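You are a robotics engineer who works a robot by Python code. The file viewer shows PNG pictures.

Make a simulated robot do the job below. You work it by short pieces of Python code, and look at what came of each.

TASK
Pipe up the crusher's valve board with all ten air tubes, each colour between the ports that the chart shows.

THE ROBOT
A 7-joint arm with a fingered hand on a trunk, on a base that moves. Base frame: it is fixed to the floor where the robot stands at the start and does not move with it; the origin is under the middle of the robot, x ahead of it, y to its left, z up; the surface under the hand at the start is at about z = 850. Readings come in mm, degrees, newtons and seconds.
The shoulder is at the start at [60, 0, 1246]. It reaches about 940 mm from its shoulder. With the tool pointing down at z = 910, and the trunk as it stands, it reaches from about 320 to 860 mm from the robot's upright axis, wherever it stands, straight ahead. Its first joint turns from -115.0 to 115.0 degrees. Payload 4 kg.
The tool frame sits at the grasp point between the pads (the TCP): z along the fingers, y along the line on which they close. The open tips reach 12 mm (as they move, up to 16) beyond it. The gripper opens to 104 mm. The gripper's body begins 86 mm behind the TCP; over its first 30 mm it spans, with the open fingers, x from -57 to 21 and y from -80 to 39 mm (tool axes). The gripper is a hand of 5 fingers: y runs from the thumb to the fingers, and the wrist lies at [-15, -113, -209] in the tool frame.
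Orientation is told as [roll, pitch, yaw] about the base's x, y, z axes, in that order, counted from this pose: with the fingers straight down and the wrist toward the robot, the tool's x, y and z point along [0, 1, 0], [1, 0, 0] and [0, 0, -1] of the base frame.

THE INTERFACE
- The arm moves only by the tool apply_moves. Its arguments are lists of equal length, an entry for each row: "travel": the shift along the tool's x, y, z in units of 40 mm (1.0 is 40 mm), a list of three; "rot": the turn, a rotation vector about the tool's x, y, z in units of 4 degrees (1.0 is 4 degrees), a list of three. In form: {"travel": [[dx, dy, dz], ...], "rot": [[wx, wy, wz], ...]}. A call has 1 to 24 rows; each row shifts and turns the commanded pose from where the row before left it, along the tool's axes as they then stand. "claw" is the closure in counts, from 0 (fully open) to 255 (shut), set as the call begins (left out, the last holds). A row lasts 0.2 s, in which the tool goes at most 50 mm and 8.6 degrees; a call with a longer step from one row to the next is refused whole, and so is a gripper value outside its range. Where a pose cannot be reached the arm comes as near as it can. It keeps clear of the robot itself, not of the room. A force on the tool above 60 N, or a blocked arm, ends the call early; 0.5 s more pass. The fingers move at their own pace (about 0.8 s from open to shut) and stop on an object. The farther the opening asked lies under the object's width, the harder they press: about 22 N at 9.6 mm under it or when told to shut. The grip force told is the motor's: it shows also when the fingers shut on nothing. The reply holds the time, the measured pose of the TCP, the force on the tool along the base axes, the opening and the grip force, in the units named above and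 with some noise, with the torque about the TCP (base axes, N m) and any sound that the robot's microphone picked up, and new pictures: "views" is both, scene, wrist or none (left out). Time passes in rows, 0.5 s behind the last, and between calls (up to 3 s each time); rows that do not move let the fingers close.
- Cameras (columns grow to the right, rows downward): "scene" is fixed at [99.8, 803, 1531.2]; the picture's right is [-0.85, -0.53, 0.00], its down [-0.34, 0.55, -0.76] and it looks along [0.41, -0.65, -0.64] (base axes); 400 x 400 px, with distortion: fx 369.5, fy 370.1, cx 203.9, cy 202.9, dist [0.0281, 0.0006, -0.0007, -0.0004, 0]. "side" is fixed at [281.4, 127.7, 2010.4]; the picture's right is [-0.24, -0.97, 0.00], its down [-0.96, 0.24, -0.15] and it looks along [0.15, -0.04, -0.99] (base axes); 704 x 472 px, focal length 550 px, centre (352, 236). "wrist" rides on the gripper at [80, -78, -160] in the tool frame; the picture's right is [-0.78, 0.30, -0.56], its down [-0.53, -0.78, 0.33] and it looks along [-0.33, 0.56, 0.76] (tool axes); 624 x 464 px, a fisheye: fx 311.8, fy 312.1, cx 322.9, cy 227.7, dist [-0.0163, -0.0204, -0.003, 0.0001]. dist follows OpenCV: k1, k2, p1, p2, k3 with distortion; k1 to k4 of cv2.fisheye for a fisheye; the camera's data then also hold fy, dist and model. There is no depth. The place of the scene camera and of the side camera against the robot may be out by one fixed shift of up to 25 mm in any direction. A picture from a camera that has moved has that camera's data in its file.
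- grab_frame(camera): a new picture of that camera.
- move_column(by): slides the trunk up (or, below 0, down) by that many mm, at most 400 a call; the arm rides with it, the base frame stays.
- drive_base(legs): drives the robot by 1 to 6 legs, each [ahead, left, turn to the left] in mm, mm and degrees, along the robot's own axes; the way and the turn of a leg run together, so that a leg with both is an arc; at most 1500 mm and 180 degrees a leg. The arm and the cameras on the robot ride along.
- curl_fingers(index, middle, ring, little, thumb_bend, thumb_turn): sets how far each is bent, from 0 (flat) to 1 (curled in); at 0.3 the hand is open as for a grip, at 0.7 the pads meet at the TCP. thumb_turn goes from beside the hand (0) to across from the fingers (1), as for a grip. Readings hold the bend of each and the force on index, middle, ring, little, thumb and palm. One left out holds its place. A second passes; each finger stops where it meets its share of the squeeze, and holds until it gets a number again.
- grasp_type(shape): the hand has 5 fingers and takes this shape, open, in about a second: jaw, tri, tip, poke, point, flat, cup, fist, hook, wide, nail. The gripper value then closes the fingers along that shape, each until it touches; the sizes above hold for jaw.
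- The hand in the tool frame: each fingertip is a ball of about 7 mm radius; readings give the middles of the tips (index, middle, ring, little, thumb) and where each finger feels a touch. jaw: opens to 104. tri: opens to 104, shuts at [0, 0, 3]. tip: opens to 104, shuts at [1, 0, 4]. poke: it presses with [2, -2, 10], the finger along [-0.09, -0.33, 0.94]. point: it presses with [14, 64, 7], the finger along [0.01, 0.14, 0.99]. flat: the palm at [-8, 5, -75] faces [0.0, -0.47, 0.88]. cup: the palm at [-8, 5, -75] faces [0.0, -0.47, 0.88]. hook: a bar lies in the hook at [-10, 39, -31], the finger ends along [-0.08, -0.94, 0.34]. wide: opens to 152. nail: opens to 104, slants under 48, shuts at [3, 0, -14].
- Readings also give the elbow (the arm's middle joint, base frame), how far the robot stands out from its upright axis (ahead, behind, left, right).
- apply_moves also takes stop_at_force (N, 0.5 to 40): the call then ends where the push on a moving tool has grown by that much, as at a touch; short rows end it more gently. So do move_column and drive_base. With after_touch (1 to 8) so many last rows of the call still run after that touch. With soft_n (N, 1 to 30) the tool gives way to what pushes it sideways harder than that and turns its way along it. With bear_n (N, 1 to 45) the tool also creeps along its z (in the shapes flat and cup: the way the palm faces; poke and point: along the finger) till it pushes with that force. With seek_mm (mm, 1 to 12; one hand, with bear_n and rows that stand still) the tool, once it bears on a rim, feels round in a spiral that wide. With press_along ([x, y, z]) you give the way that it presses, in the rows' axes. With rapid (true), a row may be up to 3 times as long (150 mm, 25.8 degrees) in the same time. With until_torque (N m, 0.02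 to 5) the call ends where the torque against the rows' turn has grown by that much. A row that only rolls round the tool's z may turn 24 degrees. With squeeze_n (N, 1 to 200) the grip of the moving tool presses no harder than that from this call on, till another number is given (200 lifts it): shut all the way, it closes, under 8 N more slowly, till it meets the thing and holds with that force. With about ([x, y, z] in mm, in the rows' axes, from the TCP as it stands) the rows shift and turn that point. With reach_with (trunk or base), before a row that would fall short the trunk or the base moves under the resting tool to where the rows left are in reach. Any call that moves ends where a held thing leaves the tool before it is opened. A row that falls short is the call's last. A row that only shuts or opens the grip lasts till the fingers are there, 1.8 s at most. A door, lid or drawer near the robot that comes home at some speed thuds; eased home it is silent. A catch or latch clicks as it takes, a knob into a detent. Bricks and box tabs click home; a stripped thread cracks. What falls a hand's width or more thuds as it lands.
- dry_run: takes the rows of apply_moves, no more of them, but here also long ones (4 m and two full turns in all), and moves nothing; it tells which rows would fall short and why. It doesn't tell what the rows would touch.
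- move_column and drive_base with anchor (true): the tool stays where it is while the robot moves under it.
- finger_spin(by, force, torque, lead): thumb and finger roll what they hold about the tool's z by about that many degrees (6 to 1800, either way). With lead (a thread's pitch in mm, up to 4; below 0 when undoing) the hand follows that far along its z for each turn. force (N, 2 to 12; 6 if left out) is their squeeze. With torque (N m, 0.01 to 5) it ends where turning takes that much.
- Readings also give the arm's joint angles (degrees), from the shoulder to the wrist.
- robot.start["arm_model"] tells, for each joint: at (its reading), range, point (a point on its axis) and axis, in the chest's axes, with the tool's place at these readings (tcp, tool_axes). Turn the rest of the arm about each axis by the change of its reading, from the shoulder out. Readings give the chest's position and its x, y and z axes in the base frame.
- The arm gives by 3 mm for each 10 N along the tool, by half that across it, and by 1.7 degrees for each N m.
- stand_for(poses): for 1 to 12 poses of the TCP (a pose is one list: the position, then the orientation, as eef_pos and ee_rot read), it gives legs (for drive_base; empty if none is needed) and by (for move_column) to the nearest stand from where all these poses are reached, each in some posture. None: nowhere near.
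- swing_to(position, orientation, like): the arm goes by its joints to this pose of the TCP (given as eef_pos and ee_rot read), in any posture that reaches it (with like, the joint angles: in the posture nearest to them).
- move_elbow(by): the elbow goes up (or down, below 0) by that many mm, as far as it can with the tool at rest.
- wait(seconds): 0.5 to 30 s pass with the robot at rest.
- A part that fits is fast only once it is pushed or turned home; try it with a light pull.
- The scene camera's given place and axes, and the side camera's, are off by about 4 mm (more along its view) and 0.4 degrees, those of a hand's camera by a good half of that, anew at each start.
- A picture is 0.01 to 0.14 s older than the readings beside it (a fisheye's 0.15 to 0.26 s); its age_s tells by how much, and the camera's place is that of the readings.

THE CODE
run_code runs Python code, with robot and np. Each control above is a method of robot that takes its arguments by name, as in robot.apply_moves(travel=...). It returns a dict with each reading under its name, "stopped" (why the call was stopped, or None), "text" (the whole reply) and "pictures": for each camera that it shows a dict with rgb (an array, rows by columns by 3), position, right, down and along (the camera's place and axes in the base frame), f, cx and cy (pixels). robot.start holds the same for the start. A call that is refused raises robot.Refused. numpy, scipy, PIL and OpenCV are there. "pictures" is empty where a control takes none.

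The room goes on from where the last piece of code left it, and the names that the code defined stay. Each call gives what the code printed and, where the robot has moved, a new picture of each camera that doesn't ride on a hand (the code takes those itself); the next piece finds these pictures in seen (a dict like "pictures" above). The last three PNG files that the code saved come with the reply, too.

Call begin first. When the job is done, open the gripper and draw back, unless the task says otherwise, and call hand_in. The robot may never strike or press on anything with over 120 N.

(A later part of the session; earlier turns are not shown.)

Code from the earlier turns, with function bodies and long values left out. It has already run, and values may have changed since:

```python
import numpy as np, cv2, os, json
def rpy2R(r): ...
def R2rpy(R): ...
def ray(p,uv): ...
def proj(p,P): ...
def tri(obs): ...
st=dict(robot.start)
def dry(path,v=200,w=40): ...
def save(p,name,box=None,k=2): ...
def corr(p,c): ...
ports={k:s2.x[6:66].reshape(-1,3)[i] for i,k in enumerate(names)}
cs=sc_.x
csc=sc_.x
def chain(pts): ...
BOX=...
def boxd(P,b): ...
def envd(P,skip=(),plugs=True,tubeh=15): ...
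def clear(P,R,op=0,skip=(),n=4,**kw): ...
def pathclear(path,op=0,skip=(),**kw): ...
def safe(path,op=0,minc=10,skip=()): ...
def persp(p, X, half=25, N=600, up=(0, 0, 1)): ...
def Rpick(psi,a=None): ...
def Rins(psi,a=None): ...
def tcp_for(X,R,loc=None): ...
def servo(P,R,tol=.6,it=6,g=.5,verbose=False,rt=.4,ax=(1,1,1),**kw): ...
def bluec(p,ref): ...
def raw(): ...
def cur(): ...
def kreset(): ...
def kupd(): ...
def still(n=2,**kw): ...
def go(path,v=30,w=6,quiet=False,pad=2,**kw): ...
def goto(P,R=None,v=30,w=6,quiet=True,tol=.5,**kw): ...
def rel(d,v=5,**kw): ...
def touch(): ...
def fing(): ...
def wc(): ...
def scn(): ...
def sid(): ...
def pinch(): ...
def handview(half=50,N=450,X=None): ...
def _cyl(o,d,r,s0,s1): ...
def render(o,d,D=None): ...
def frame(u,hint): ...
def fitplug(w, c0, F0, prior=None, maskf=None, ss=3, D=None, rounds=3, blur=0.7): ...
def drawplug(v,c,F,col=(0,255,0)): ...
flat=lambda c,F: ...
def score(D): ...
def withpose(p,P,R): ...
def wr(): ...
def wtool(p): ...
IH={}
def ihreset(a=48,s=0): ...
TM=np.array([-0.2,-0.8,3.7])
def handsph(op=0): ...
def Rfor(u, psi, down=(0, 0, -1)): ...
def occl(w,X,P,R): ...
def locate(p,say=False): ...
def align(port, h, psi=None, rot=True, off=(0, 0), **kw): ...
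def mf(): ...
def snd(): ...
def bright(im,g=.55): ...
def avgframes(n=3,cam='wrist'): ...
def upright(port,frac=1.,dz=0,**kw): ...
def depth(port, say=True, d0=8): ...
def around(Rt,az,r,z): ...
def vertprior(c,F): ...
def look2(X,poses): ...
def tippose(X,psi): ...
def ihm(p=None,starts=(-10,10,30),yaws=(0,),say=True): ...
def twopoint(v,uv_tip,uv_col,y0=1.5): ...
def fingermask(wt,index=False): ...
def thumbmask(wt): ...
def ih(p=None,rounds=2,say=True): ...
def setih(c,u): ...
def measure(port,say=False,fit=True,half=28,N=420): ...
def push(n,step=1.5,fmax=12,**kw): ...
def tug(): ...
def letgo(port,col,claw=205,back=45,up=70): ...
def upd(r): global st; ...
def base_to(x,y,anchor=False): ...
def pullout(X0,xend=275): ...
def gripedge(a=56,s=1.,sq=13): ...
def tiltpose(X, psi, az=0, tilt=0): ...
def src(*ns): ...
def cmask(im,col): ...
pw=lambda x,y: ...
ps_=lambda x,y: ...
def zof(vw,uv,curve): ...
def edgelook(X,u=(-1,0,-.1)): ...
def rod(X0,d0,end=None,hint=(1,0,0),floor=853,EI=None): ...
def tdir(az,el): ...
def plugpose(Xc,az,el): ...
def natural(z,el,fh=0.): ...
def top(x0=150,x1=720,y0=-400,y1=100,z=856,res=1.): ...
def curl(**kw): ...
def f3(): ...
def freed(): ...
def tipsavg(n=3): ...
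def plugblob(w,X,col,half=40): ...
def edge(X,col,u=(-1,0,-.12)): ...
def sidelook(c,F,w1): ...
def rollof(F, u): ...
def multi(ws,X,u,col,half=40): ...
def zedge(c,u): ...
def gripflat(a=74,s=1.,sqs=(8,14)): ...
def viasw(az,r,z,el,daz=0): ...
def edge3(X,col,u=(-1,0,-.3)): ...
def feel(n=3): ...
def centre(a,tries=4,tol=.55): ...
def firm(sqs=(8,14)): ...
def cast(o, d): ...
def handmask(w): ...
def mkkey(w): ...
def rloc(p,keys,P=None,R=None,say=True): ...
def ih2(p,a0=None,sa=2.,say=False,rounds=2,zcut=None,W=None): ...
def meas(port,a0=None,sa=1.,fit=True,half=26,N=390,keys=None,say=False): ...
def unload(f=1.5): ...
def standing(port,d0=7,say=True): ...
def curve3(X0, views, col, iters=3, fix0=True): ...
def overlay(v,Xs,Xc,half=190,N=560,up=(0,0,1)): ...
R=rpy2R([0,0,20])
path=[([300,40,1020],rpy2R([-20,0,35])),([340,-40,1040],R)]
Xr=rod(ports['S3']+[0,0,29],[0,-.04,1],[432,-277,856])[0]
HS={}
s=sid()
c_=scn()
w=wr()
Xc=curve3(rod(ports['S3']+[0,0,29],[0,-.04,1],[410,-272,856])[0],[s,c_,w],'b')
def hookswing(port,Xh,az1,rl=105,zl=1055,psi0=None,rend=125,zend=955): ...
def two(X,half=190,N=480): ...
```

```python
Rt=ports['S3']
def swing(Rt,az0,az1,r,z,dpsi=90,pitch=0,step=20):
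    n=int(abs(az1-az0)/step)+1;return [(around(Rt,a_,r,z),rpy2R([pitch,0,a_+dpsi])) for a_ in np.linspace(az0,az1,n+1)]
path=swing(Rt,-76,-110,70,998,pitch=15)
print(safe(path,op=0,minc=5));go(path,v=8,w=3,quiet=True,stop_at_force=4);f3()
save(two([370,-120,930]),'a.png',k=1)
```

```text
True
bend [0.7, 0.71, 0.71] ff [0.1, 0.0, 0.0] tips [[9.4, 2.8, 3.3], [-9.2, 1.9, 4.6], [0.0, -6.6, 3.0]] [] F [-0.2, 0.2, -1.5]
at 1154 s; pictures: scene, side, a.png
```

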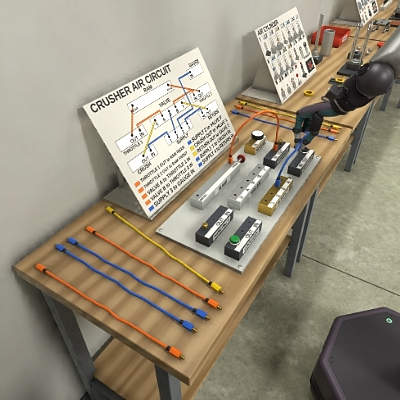

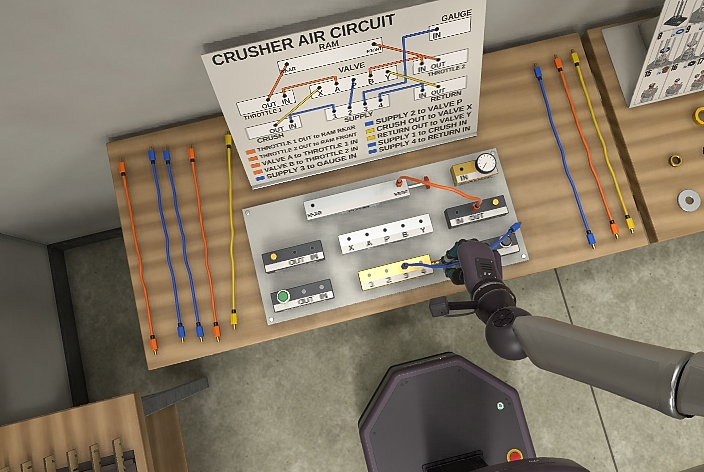

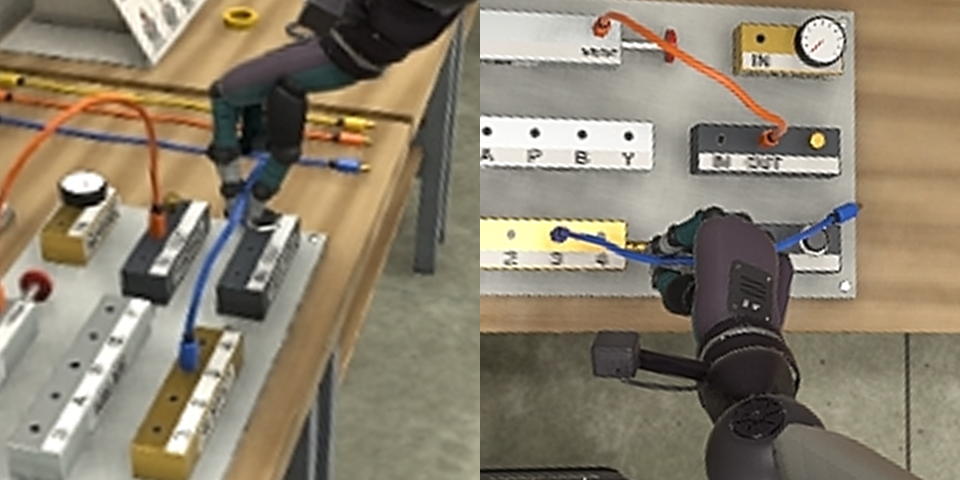

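```python
path=swing(Rt,-112,-160,55,1010,pitch=15,dpsi=95)
print(safe(path,op=0,minc=5));go(path,v=6,w=2,quiet=True,stop_at_force=3.5);f3()
save(two([320,-100,900],220),'a.png',k=1)
```

```text
True
bend [0.69, 0.71, 0.71] ff [0.1, 0.0, 0.0] tips [[9.4, 2.8, 3.3], [-9.2, 1.9, 4.6], [0.0, -6.6, 3.0]] [] F [1.7, 0.1, -1.5]
at 1160 s; pictures: scene, side, a.png
```

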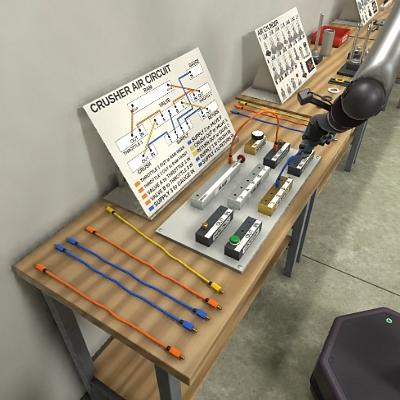

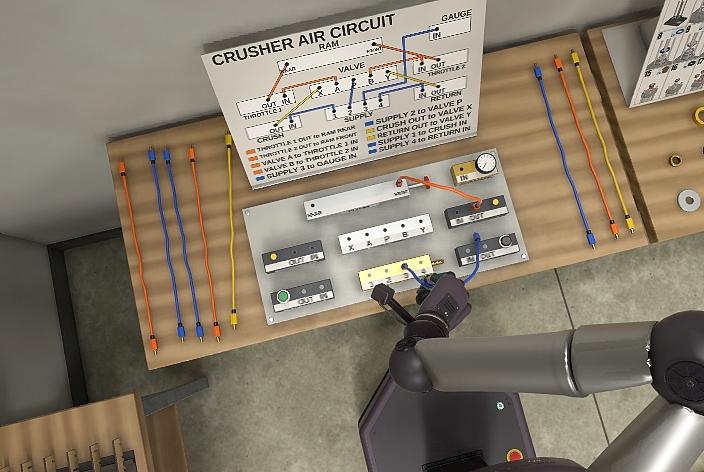

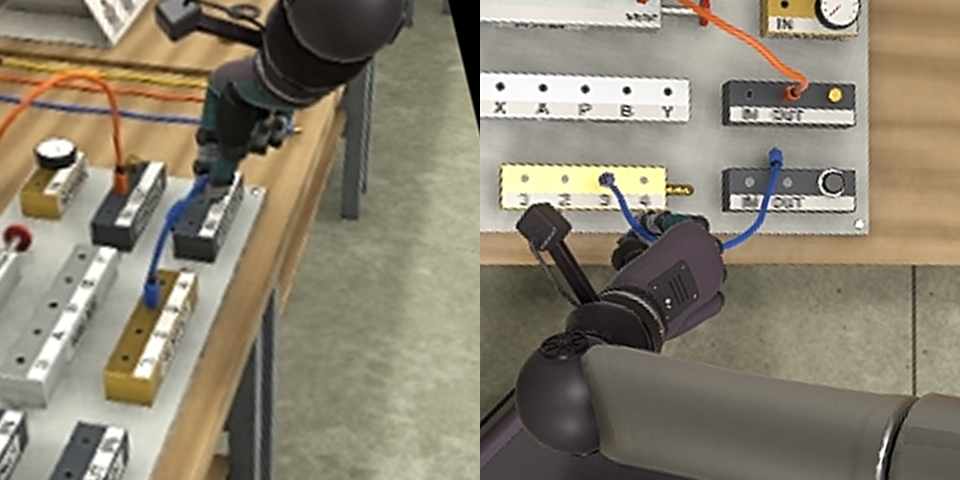

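```python
path=[(around(Rt,-175,62,1008),rpy2R([15,0,-70])),(around(Rt,-200,75,1000),rpy2R([15,0,-80]))]
print(safe(path,op=0,minc=5));go(path,v=6,w=2,quiet=True,stop_at_force=3.5);f3()
save(two([320,-60,900],220),'a.png',k=1)
```

```text
True
bend [0.68, 0.71, 0.71] ff [0.0, 0.1, 0.0] tips [[8.6, 3.7, 4.9], [-9.2, 1.9, 4.6], [0.0, -6.6, 3.0]] [] F [0.7, -2.3, -2.4]
at 1163 s; pictures: scene, side, a.png
```

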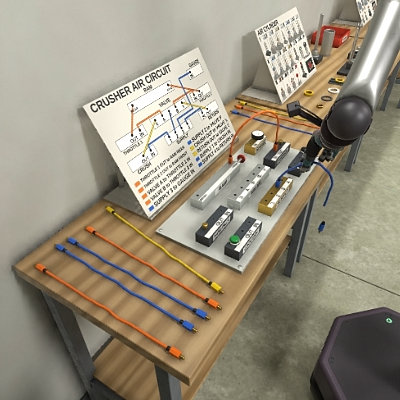

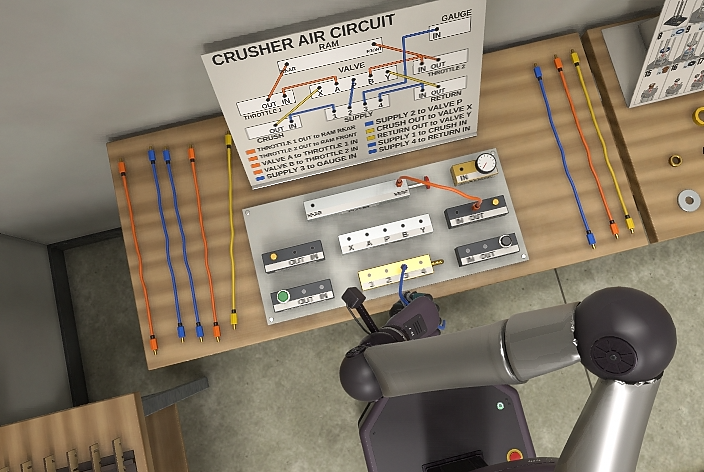

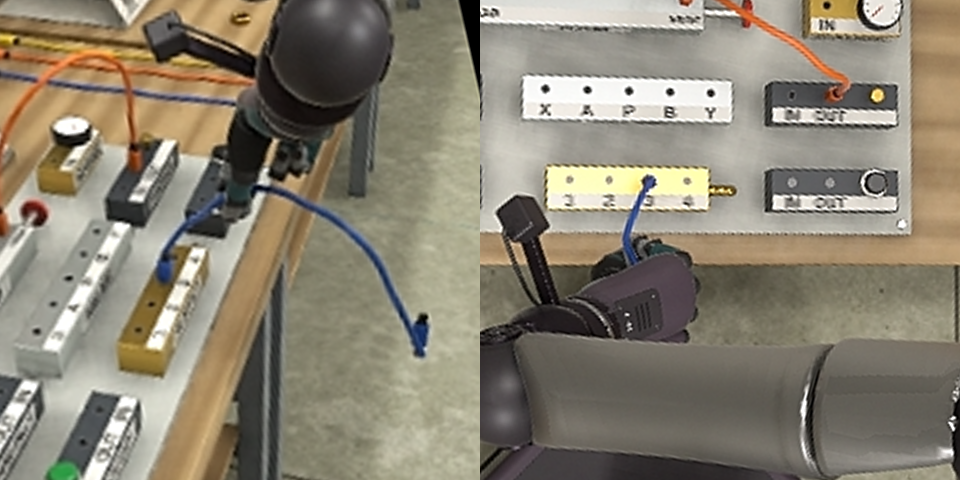

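```python
path=[(around(Rt,-160,75,985),rpy2R([5,0,-65])),(around(Rt,-150,88,945),rpy2R([0,0,-60]))]
print(safe(path,op=0,minc=5));go(path,v=6,w=2,quiet=True,stop_at_force=3.5)
still(6,claw=170,squeeze_n=20);f3();rel([0,0,70],v=10,quiet=True,stop_at_force=3)
path=[([300,-150,1080],rpy2R([0,0,0])),([280,-280,1050],rpy2R([0,0,60]))];print(safe(path,op=20));go(path,quiet=True)
upd(robot.wait(seconds=10));save(two([250,-60,850],240),'a.png',k=1);print(st['joint angles'],st['elbow'])
```

```text
True
bend [0.57, 0.57, 0.57] ff [0.0, 0.0, 0.0] tips [[7.2, 23.3, 4.6], [-8.7, 23.9, 3.8], [0.4, -25.4, 4.0]] [] F [-0.3, -0.2, 0.2]
True
[75.2, 46.0, 40.4, 99.4, 10.4, 51.8, -109.6] [-17.4, -303.1, 1490.0]
at 1193 s; pictures: scene, side, a.png
```

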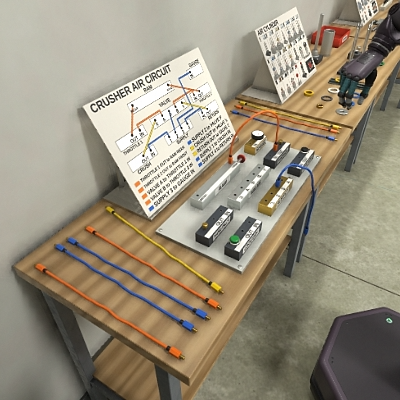

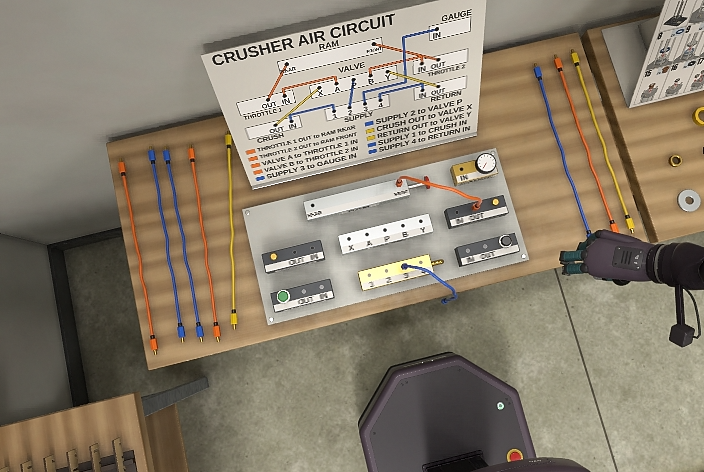

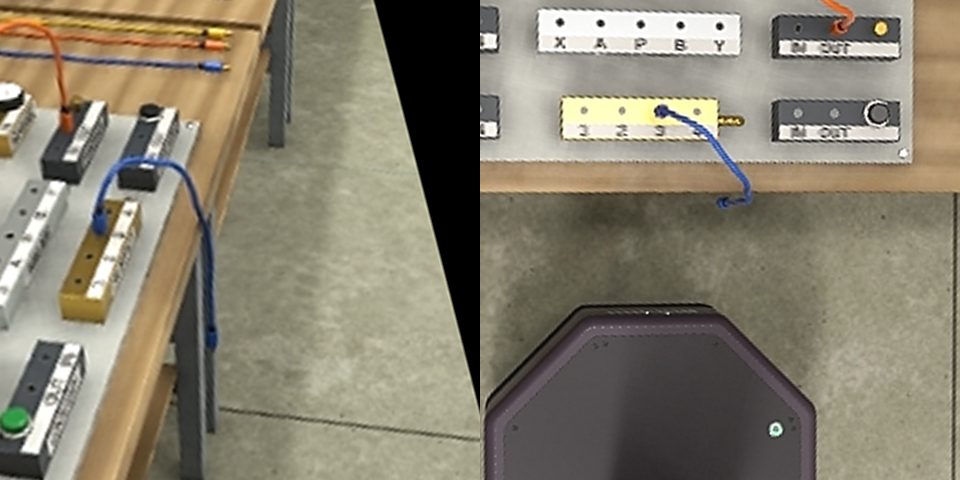

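```python
s=corr(avgframes(3,'side'),cs);c_=corr(avgframes(3,'scene'),csc)
vs_=persp(s,[250,-60,850],240,480,up=(1,0,0));vc_=persp(c_,[250,-60,850],240,480)
Xh,er=tri([(vs_,(245,203)),(vc_,(212,340))]);print(Xh,er)
R=Rins(90,48);P=tcp_for(Xh+[-70,-20,50],R,TM)
path=[([200,-260,980],rpy2R([-10,0,80])),([170,-180,830],rpy2R([-35,0,90])),(P,R)];print(safe(path,op=10))
```

```text
[286.7 -95.3 675.5] [0.41682952184348987, 0.42648149811180286]
NOT OK (70.2, 'mid', 'table', [214.0, -115.0, 728.0]) would fall short: row 3 (row 3: the arm would meet the robot's body; short by 17.0 mm and 2.0 degrees; another posture of the arm reaches the last pose; with reach_with the robot looks for a place from which the rows are in reach)
fingertips at the last pose, as now bent (base frame): [[212.0, -90.0, 719.0], [223.0, -90.0, 731.0], [190.0, -121.0, 783.0], [193.0, -122.0, 795.0], [217.0, -139.0, 725.0]]
False
at 1193 s; pictures: scene, side
```

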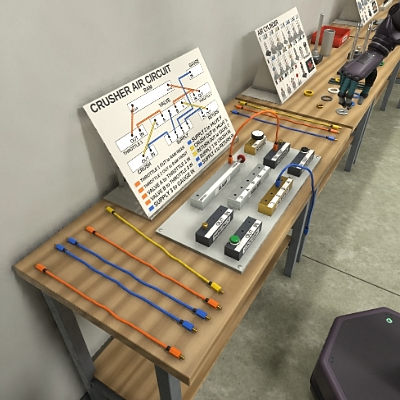

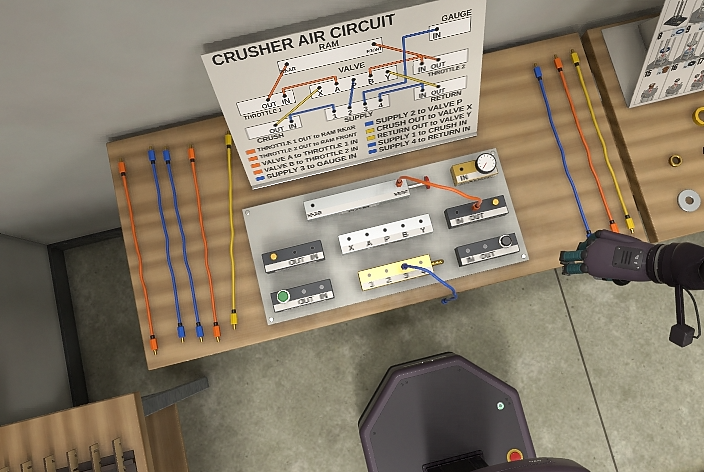

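```python
BOX['table']=(300,798,-1500,561,760,850)
def Rneg(psi,a): return rpy2R([a,0,psi])   # plug axis (-sin a,0,cos a) plumb
for psi in (-70,-45,-20):
    R=Rneg(psi,30);P=tcp_for(Xh,R,TM);print(psi,R.T@[0,0,-1],clear(P,R,op=10,n=2))
    back=-R[:,0]*[1,1,0];back/=np.linalg.norm(back)
    path=[([180,-200,1000],rpy2R([0,0,20])),(P+back*75+[0,0,200],R),(P+back*60+[0,0,30],R),(P,R)];print(dry(path)[:330],pathclear(path,10))
R=rpy2R([0,0,45]);print(clear(tcp_for(ports['GIN']+[0,0,14],R,TM),R))
```

```text
-70 [-0.5  0.   0.9] [(21.7, 'index', 'table'), (29.8, 'palm', 'table')]
would fall short: row 4, 5, 6, 7 (row 4: the arm would meet the robot's body; short by 48.0 mm and 30.0 degrees; another posture of the arm reaches the last pose; with reach_with the robot looks for a place from which the rows are in reach)
fingertips at the last pose, as now bent (base frame): [[302.0, -115.0, 679.0], [289.0, - (21.7, 'index', 'table', [285.0, -97.0, 679.0])
-45 [-0.5 -0.   0.9] [(4.4, 'index', 'table'), (12.0, 'palm', 'table')]
every row is in reach
fingertips at the last pose, as now bent (base frame): [[310.0, -107.0, 679.0], [299.0, -117.0, 670.0], [247.0, -126.0, 713.0], [237.0, -134.0, 713.0], [270.0, -78.0, 676.0]] (4.4, 'index', 'table', [286.0, -97.0, 679.0])
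-20 [-0.5  0.   0.9] [(-8.2, 'palm', 'table'), (-5.3, 'index', 'table')]
every row is in reach
fingertips at the last pose, as now bent (base frame): [[313.0, -96.0, 679.0], [308.0, -110.0, 670.0], [264.0, -140.0, 713.0], [259.0, -152.0, 713.0], [264.0, -87.0, 676.0]] (-11.0, 'index', 'table', [282.0, -111.0, 686.0])
[(6.7, 'index', 'gauge'), (7.0, 'mid', 'gauge'), (7.7, 'thumb', 'gauge'), (12.7, 'thumb', 'dial')]
at 1193 s; pictures: scene, side
```

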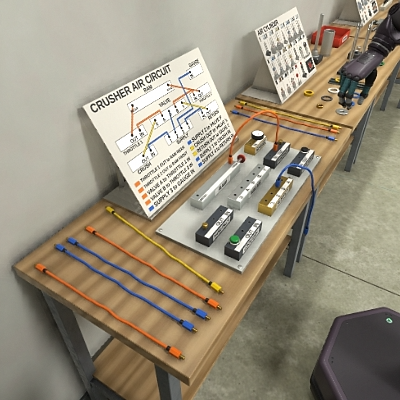

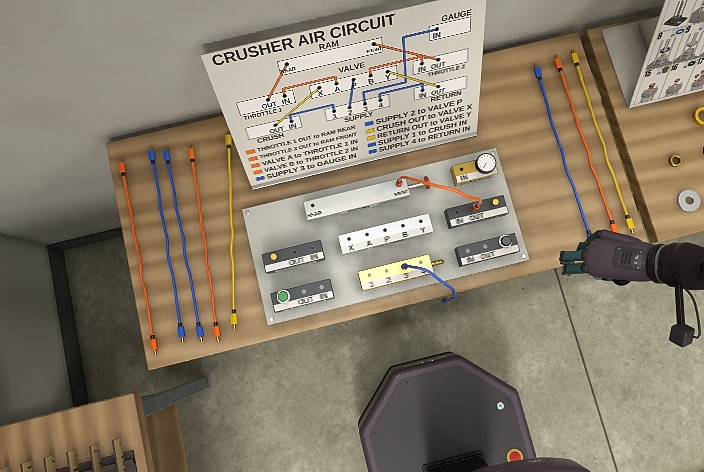

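```python
def pose6(P,R): return [float(x) for x in P]+[float(x) for x in R2rpy(R)]
for psi in (140,160,175):
    ps=[]
    for a in (45,5):
        R=Rins(psi,a);P=tcp_for(ports['GIN']+[0,0,19],R,TM);print(psi,a,clear(P,R,op=6,n=2),dry([([380,-250,1080],Rins(110,a)),(P+[0,0,100],R),(P,R)])[:160].replace('\n',' '));ps.append(pose6(P,R))
    print(robot.stand_for(poses=ps)['text'][:200])
for psi in (70,90,110):
    R=Rins(psi,48);P=tcp_for(Xh,R,TM);back=R[:,0]*[1,1,0];back/=np.linalg.norm(back)
    print(psi,clear(P,R,op=10,n=1),dry([([190,-260,980],rpy2R([-10,0,80])),(P+back*60+[0,0,120],R),(P+back*45+[0,0,20],R),(P,R)])[:200].replace('\n',' '))
```

```text
140 45 [(5.8, 'index', 'gauge'), (7.8, 'thumb', 'dial')] would fall short: row 4 (row 4: joint 7 at its end (1 is at the shoulder); short by 21.0 mm and 0.0 degrees; another posture of the arm reaches the last pose; w
140 5 [(10.9, 'index', 'gauge'), (12.4, 'mid', 'gauge')] would fall short: row 3, 4 (row 3: joint 6 at its end (1 is at the shoulder); short by 35.0 mm and 5.0 degrees; no clear posture reaches the last pose from here
legs: [[225.0, 0.0, 0.0]]
by: 0.0
160 45 [(5.8, 'index', 'gauge'), (10.3, 'thumb', 'dial')] would fall short: row 4, 5 (row 4: joint 6, 7 at its end (1 is at the shoulder); short by 38.0 mm and 9.0 degrees; no clear posture reaches the last pose from h
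160 5 [(10.9, 'index', 'gauge'), (12.4, 'mid', 'gauge')] would fall short: row 4, 5 (row 4: joint 6 at its end (1 is at the shoulder); short by 54.0 mm and 14.0 degrees; no clear posture reaches the last pose from her
legs: [[225.0, 0.0, 0.0]]
by: 0.0
175 45 [(5.8, 'index', 'gauge'), (10.2, 'index', 'dial')] would fall short: row 4, 5 (row 4: joint 6, 7 at its end (1 is at the shoulder); short by 65.0 mm and 21.0 degrees; no clear posture reaches the last pose from 
175 5 [(10.9, 'index', 'gauge'), (12.4, 'mid', 'gauge')] would fall short: row 4, 5 (row 4: joint 6 at its end (1 is at the shoulder); short by 66.0 mm and 21.0 degrees; no clear posture reaches the last pose from her
legs: [[225.0, -75.0, 0.0]]
by: 0.0
70 [(14.0, 'curl', 'table')] every row is in reach fingertips at the last pose, as now bent (base frame): [[291.0, -70.0, 669.0], [301.0, -73.0, 681.0], [260.0, -91.0, 733.0], [262.0, -93.0, 745.0], [278.0, -117.0, 675.0]]
90 [(18.5, 'curl', 'table')] would fall short: row 4, 5 (row 4: the arm would meet the robot's body; short by 56.0 mm and 0.0 degrees; another posture of the arm reaches the last pose; with reach_with the robot looks for a place 
110 [(21.9, 'curl', 'table')] would fall short: row 4, 5 (row 4: the arm would meet the robot's body; short by 41.0 mm and 0.0 degrees; another posture of the arm reaches the last pose; with reach_with the robot looks for a place
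at 1193 s; pictures: scene, side
```

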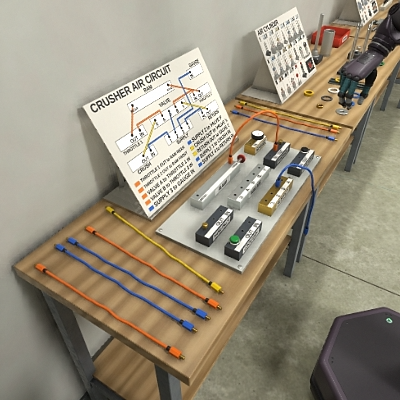

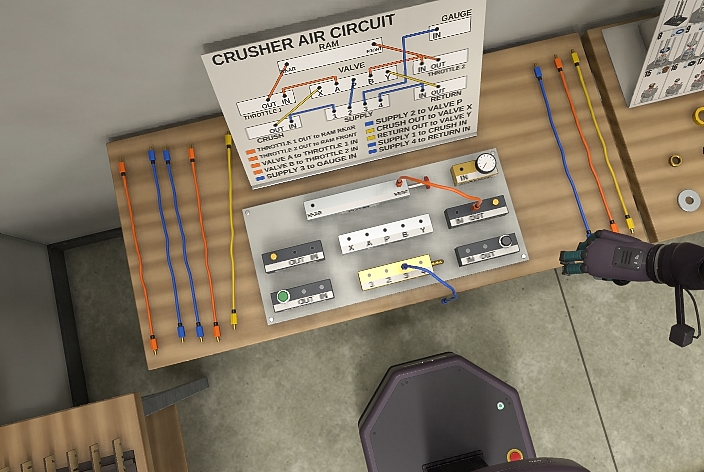

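```python
R=Rins(70,48);P=tcp_for(Xh,R,TM);back=R[:,0]*[1,1,0];back/=np.linalg.norm(back)
path=[([190,-260,980],rpy2R([-10,0,80])),(P+back*60+[0,0,120],R),(P+back*35+[0,0,35],R)]
print(safe(path,op=10));go(path,quiet=True,claw=190);goto(*path[-1]);still(3);wa=wr()
goto(P+back*35+R[:,1]*70+[0,0,35],R,v=20);still(2);wb=wr()
X,F,ims=multi([wa,wb],Xh,[0,0,-1],'b');save(np.hstack(ims),'a.png',k=1);save(bright(wa['rgb'],.7),'w.png',k=1.5)
```

```text
True
multi [286.5 -92.5 683.9] u [   1.3   -1.7 -100. ] px [0.5 0.5] rolls [-30. -28.] e [0.12, 0.07]
at 1204 s; pictures: scene, side, a.png, w.png
```

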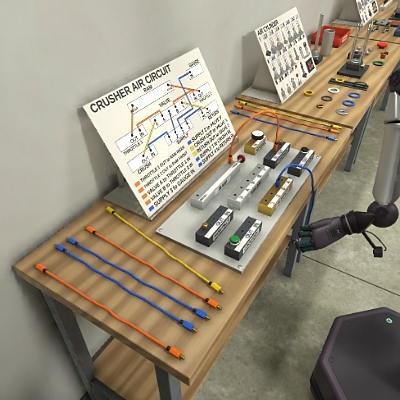

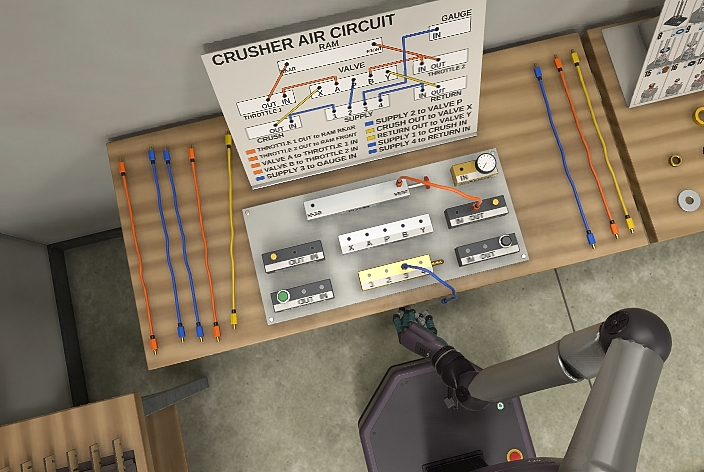

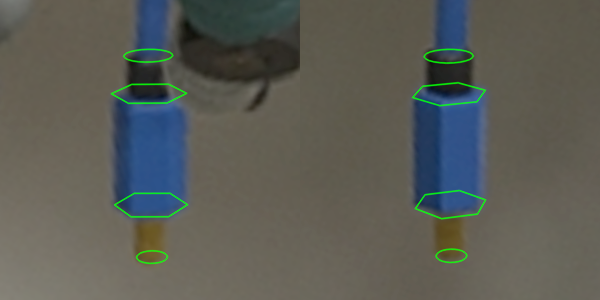

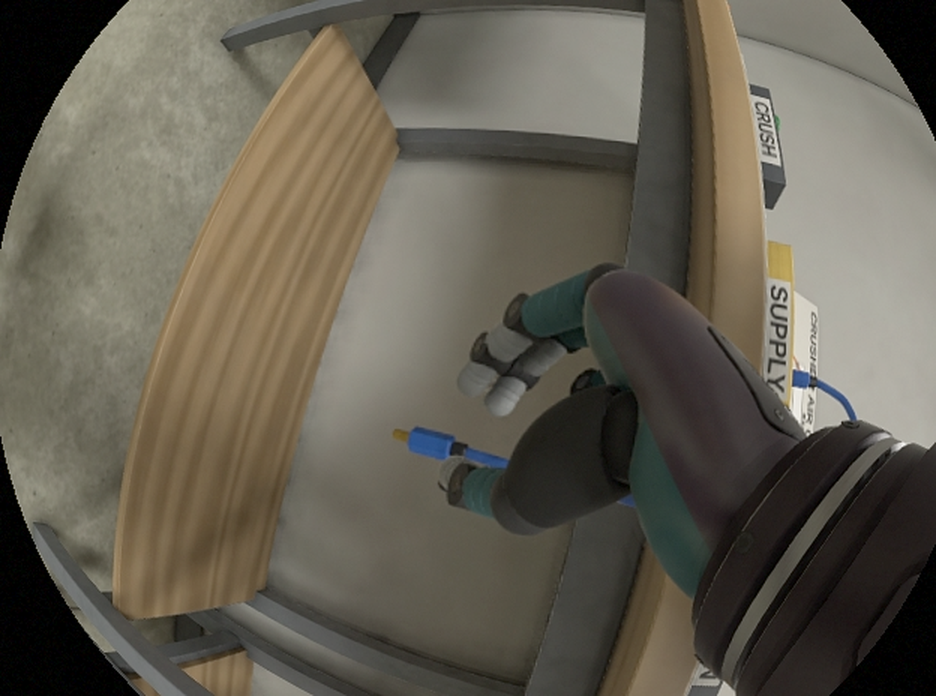

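```python
for uv,x in (((693,150),300),((640,200),325)):
    d=ray(wa,np.array(uv)/1.5)[0];print(wa['position']+d*(x-wa['position'][0])/d[0])
BOX['table']=(300,798,-1500,561,808,850);BOX['rail']=(318,780,-1500,540,750,810)
Xs,Fs=X,F;R=Rneg(-50,30);P=tcp_for(Xs+[0,0,3],R,TM);back=-R[:,0]*[1,1,0];back/=np.linalg.norm(back)
path=[([200,-90,860],rpy2R([-10,0,30])),(P+back*75+[0,0,130],R),(P+back*45+[0,0,12],R)]
ok=safe(path+[(P,R)],op=10,minc=5);print(ok)
if ok:
    go(path,quiet=True,claw=190);goto(*path[-1]);still(3);w=wr()
    c,F,e=fitplug(w,Xs,Fs,rounds=3,prior=lambda c,F:np.r_[(c[2]-Xs[2])/.7,F[:2,2]/.03]);print(c,F[:,2]*100,e)
    save(bright(drawplug(persp(w,c,45,450),c,F),.7),'a.png',k=1)
```

```text
[300.  125.  800.5]
[325.   92.8 767.7]
True
[286.9 -91.4 683.7] [   2.1   -1.  -100. ] 0.18869247536733966
at 1214 s; pictures: scene, side, a.png
```

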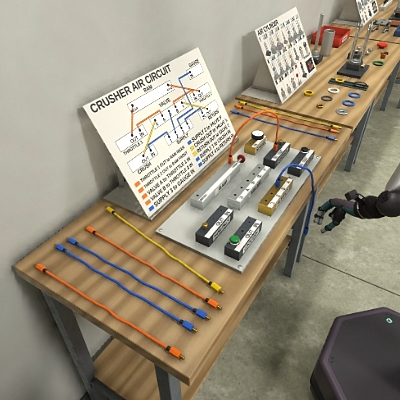

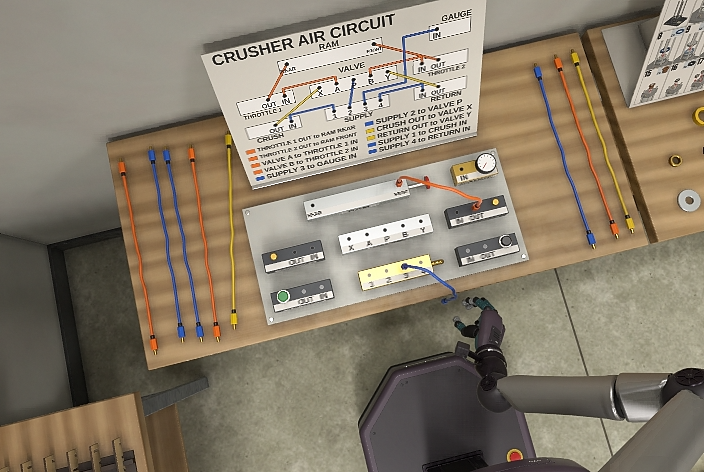

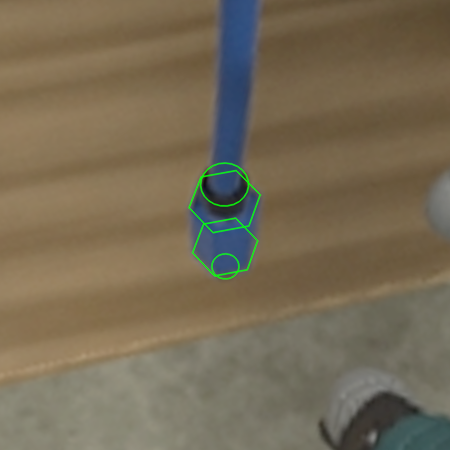

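```python
BOX['table']=(300,798,-1500,561,798,850)
P=tcp_for(c+[0,0,3],R,TM);print(clear(P,R,op=10,n=2))
r=go([(P+back*20,R),(P,R)],v=5,quiet=True,stop_at_force=3);goto(P,R,v=2,tol=.4);still(3);w=wr()
c2,F2,e=fitplug(w,c,F,rounds=2,prior=lambda c,F:np.r_[(c[2]-Xs[2])/.7,F[:2,2]/.03]);p_,R_=cur();print(c2,e,R_.T@(c2+[0,0,3]-p_)-TM)
ims=[bright(drawplug(persp(w,c2,32,400),c2,F2),.7)]
goto(tcp_for(c2+[0,0,3],R,TM),R,v=1,tol=.4)
still(8,claw=255,squeeze_n=3);print(feel());f3();ims.append(bright(persp(wr(),c2,32,400)['rgb'],.7))
save(np.hstack(ims),'a.png',k=1)
```

```text
[(15.4, 'index', 'rail'), (24.4, 'palm', 'table')]
[287.4 -90.6 683.9] 0.1993659609346108 [ 1.2 -0.5  0.3]
(array([[-2.1, -7. , -0.7],
       [ 4.1, -3.4,  4.2],
       [ 1. ,  6.8,  0.3]]), array([1.6, 1.9, 3.3]))
bend [0.67, 0.69, 0.66] ff [1.6, 1.9, 3.3] tips [[9.0, 11.6, 4.2], [-8.5, 8.2, 5.5], [-0.1, -13.0, 3.5]] ['touch: [[6.9, 5.0, 3.3], [-4.5, 5.6, 9.6], -, -, [1.0, -6.1, 3.8]]'] F [0.2, 0.5, -1.1]
at 1224 s; pictures: scene, side, a.png
```

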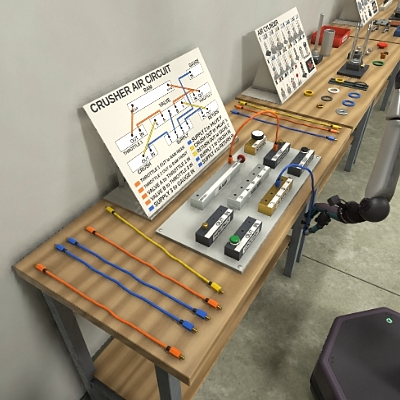

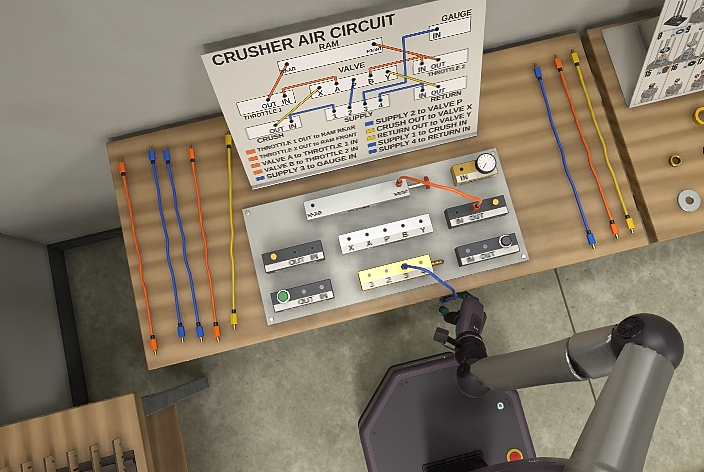

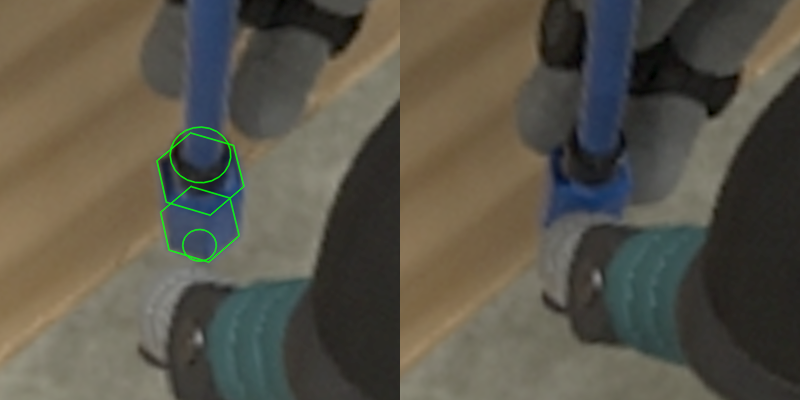

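```python
IH['held']=True;still(4,claw=255,squeeze_n=7);f3()
def nego(X,psi,a): R=Rneg(psi,a);return (tcp_for(X,R,TM),R)
path=[nego([235,-135,720],-48,30),nego([200,-165,880],-40,25),nego([260,-210,1020],-25,18),nego([370,-220,1090],0,12)]
print(safe(path,op=0,minc=8));go(path,v=12,w=3,quiet=True);f3()
def hview(half=30,N=420): 
    wt=wtool(avgframes(2));return persp(wt,[0,0,8],half,N,up=(0,0,-1))
v=hview();save(np.hstack([bright(v['rgb'],.7),two(cur()[0]-[0,-60,60],200,420)]),'a.png',k=1)
```

```text
bend [0.67, 0.69, 0.67] ff [2.4, 3.0, 5.5] tips [[9.0, 11.6, 4.2], [-7.9, 8.6, 4.0], [2.2, -12.2, 2.8]] ['touch: [[7.8, 5.8, 4.0], [-3.8, 5.3, 10.8], -, -, [0.3, -6.4, 4.5]]'] F [-0.1, -0.1, 0.3]
NOT OK (22.9, 'index', 'rail', [276.0, -101.0, 697.0]) would fall short: row 2, 3 (row 2: the arm would meet the robot's body; short by 52.0 mm and 3.0 degrees; another posture of the arm reaches the last pose; with reach_with the robot looks for a place from which the rows are in reach)
fingertips at the last pose, as now bent (base frame): [[380.0, -211.0, 1092.0], [377.0, -228.0, 1088.0], [364.0, -259.0, 1151.0], [363.0, -272.0, 1155.0], [357.0, -220.0, 1091.0]]
False
bend [0.68, 0.7, 0.66] ff [2.7, 2.5, 5.1] tips [[8.8, 9.4, 4.1], [-7.8, 6.9, 4.1], [0.8, -13.5, 3.0]] ['touch: [[8.6, 5.0, 2.3], [-4.5, 4.2, 10.2], -, -, [0.7, -7.7, 4.6]]'] F [0.0, -0.1, 0.0]
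at 1234 s; pictures: scene, side, a.png
```

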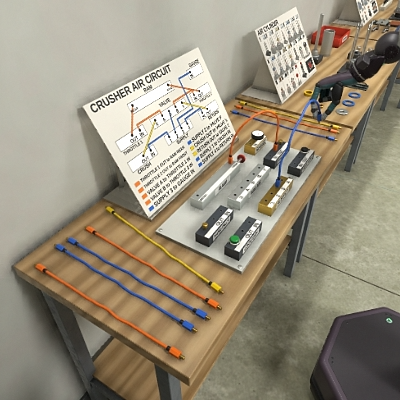

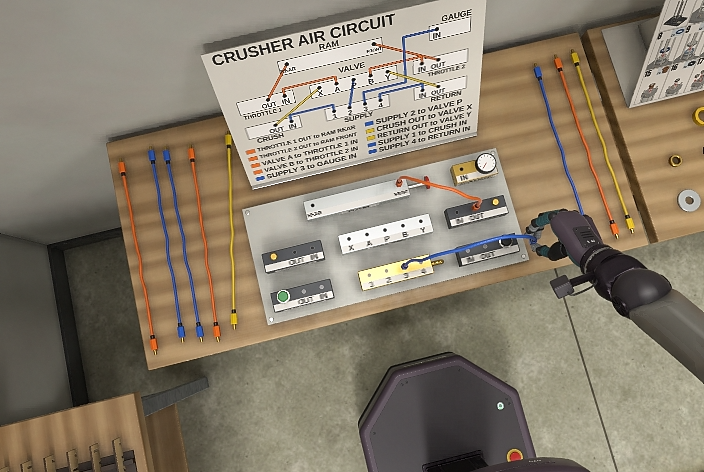

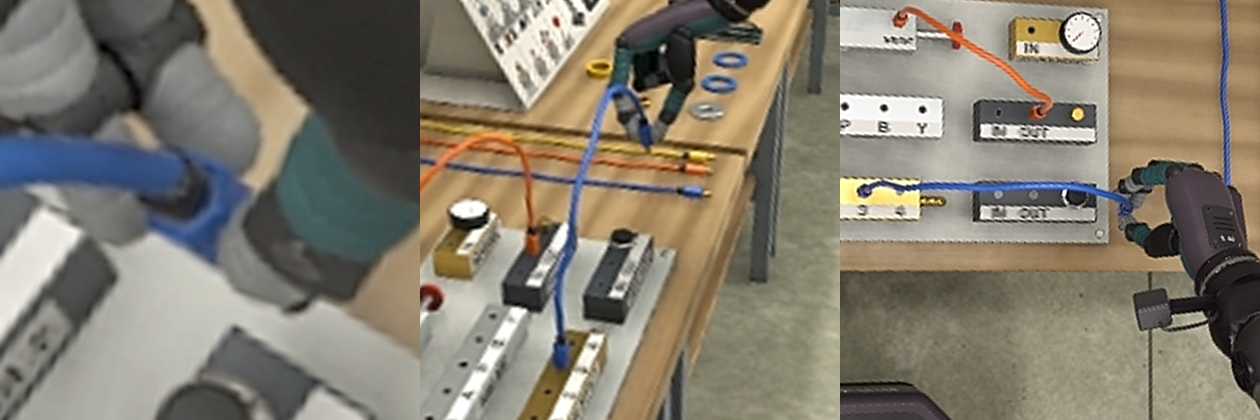

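```python
R=rpy2R([0,0,0]);path=[([366,-130,1020],R),([366,-86,950],R),([366,-86,909],R)]
if safe(path,op=0,minc=3):
    go(path[:2],v=12,w=3,quiet=True);r=go(path[2:],v=5,quiet=True,stop_at_force=2.5);f3();ims=[bright(hview(N=360)['rgb'],.7)]
    for dy in (-11,-5,-5):
        r=rel([0,dy,0],v=2,quiet=True,stop_at_force=3,pad=3);print(mf());f3();ims.append(bright(hview(N=360)['rgb'],.7))
        if r['stopped']: break
    save(np.hstack(ims),'a.png',k=1)
```

```text
bend [0.69, 0.71, 0.68] ff [3.3, 4.1, 5.8] tips [[8.9, 7.5, 3.2], [-9.1, 5.5, 4.1], [1.2, -8.3, 3.3]] ['touch: [[5.9, 7.0, 3.8], [-3.8, 2.6, 4.5], -, -, [1.4, -4.0, 2.5]]'] F [0.8, -0.3, -0.4]
[ 0.2 -0.4 -0.1]
bend [0.69, 0.71, 0.68] ff [3.7, 6.1, 6.0] tips [[8.9, 7.5, 3.2], [-8.2, 5.5, 2.4], [1.2, -8.3, 3.3]] ['touch: [[6.9, 6.4, 3.3], [-3.9, 1.4, 5.7], -, -, [0.5, -5.7, 4.1]]'] F [0.5, -1.0, 0.3]
[-0.1 -0.4 -0.3]
bend [0.69, 0.71, 0.68] ff [3.7, 6.0, 6.1] tips [[8.9, 7.5, 3.2], [-8.2, 5.5, 2.4], [1.2, -8.3, 3.3]] ['touch: [[6.1, 6.0, 2.7], [-4.2, 1.8, 4.5], -, -, [0.3, -4.7, 2.7]]'] F [-0.1, 0.0, 0.1]
[-0.5  2.3  0.1]
bend [0.69, 0.71, 0.68] ff [4.1, 4.4, 6.1] tips [[8.9, 7.5, 3.2], [-8.2, 5.5, 2.4], [1.2, -8.3, 3.3]] ['touch: [[6.3, 6.3, 3.3], [-4.5, 1.9, 2.7], -, -, [0.9, -5.1, 3.0]]'] F [-0.5, 1.6, -0.2]
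at 1246 s; pictures: scene, side, a.png
```

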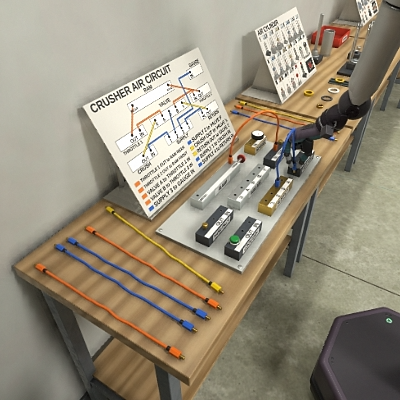

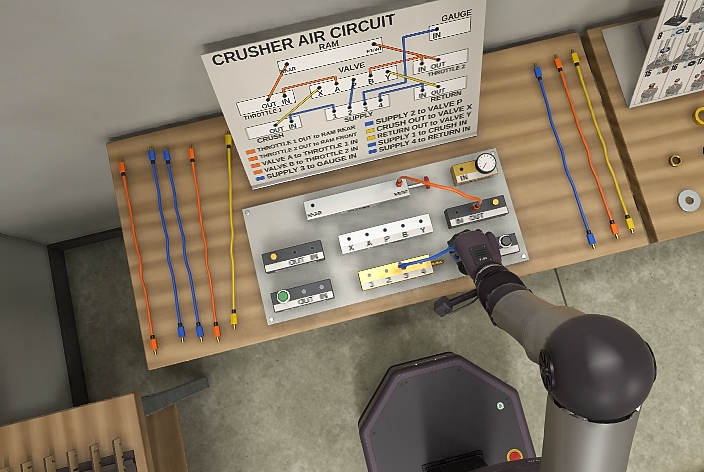

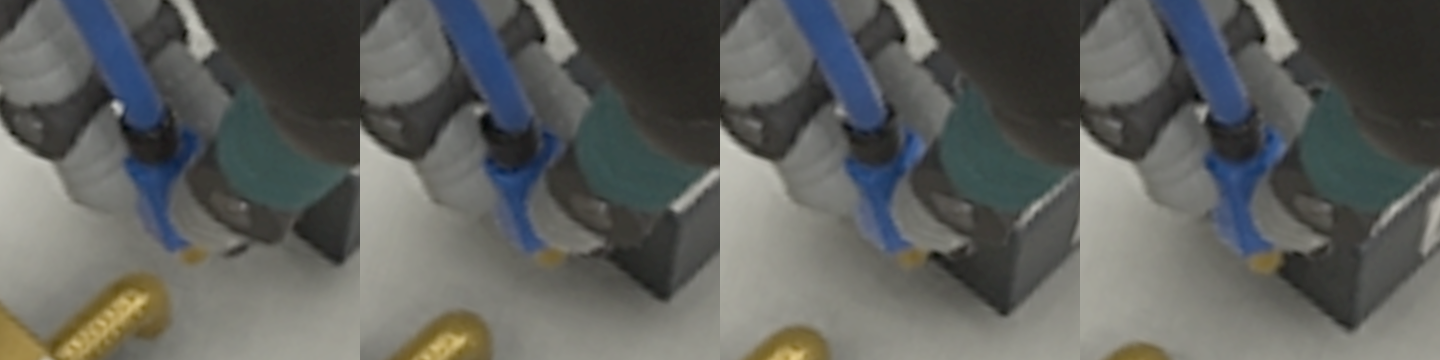

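```python
rel([0,8,0],v=4,quiet=True);rel([0,0,25],v=8,quiet=True);still(2);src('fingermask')
p=avgframes(4);wt=wtool(p);v=persp(wt,[0,0,8],24,600,up=(0,0,-1))
c,u=twopoint(hview(N=360),(187,260),(153,124));setih(c,u)
a_=drawplug(v,IH['c'],IH['F']);b_=ih(p,rounds=3)
save(bright(np.hstack([v['rgb'],a_,drawplug(v,IH['c'],IH['F'])]),.7),'a.png',k=.8);f3()
```

```text
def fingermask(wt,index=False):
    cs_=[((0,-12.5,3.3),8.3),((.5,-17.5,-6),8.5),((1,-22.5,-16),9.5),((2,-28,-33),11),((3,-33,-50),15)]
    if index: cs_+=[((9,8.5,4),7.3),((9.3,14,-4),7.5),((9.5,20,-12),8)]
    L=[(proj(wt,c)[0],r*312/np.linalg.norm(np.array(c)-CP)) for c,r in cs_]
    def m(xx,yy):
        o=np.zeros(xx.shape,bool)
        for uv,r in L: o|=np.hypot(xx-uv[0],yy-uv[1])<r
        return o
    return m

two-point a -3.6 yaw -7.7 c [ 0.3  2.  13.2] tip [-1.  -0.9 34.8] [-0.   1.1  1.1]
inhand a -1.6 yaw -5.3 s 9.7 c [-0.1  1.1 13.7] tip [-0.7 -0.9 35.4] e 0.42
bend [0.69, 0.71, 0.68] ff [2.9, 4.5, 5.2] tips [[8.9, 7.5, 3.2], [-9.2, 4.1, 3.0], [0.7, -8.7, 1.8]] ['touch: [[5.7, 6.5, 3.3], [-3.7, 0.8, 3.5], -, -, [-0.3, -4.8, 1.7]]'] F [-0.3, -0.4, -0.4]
at 1249 s; pictures: scene, side, a.png
```

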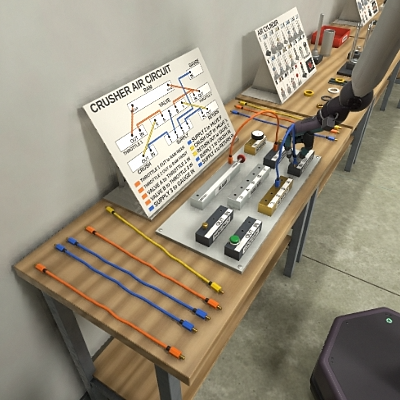

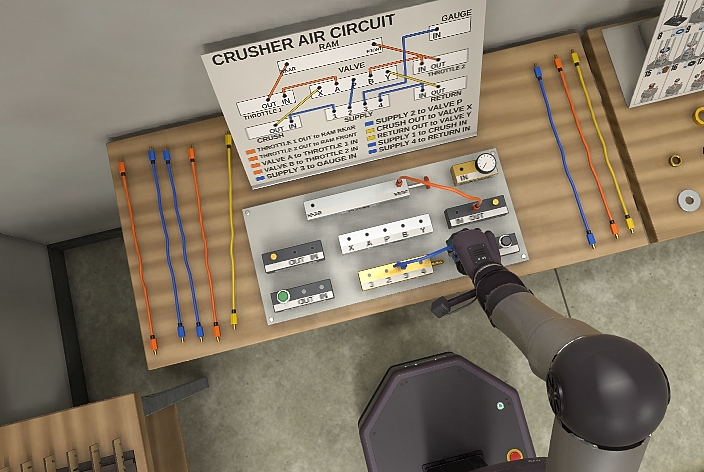

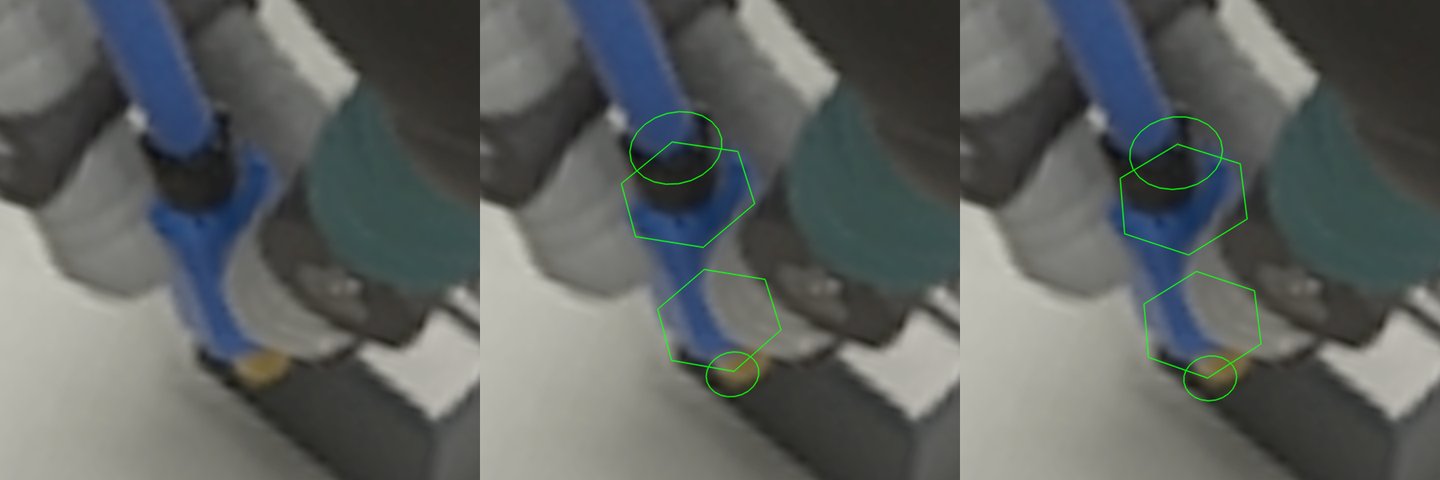

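```python
im=v['rgb'].copy()
for j in (0,1,4):
    t=np.array(st['fingertips'][j]);q=proj(v,t)[0];cv2.circle(im,(int(q[0]),int(q[1])),int(7*v['f']/np.linalg.norm(t-v['position'])),(255,0,0),1)
for z in (-15,-5,5,15,25,35):
    q=proj(v,[0,1,z])[0];cv2.circle(im,(int(q[0]),int(q[1])),3,(0,255,0),-1)
c_=corr(avgframes(4,'scene'),csc);p_,R_=cur();vs=persp(c_,p_+R_@[0,0,10],45,600);im2=vs['rgb'].copy()
for z in (-15,-5,5,15,25,35):
    q=proj(vs,p_+R_@[0,1,z])[0];cv2.circle(im2,(int(q[0]),int(q[1])),3,(0,255,0),-1)
save(bright(np.hstack([im,im2]),.7),'a.png',k=.9);print(p_)
```

```text
[366.6 -98.4 933.5]
at 1249 s; pictures: a.png
```

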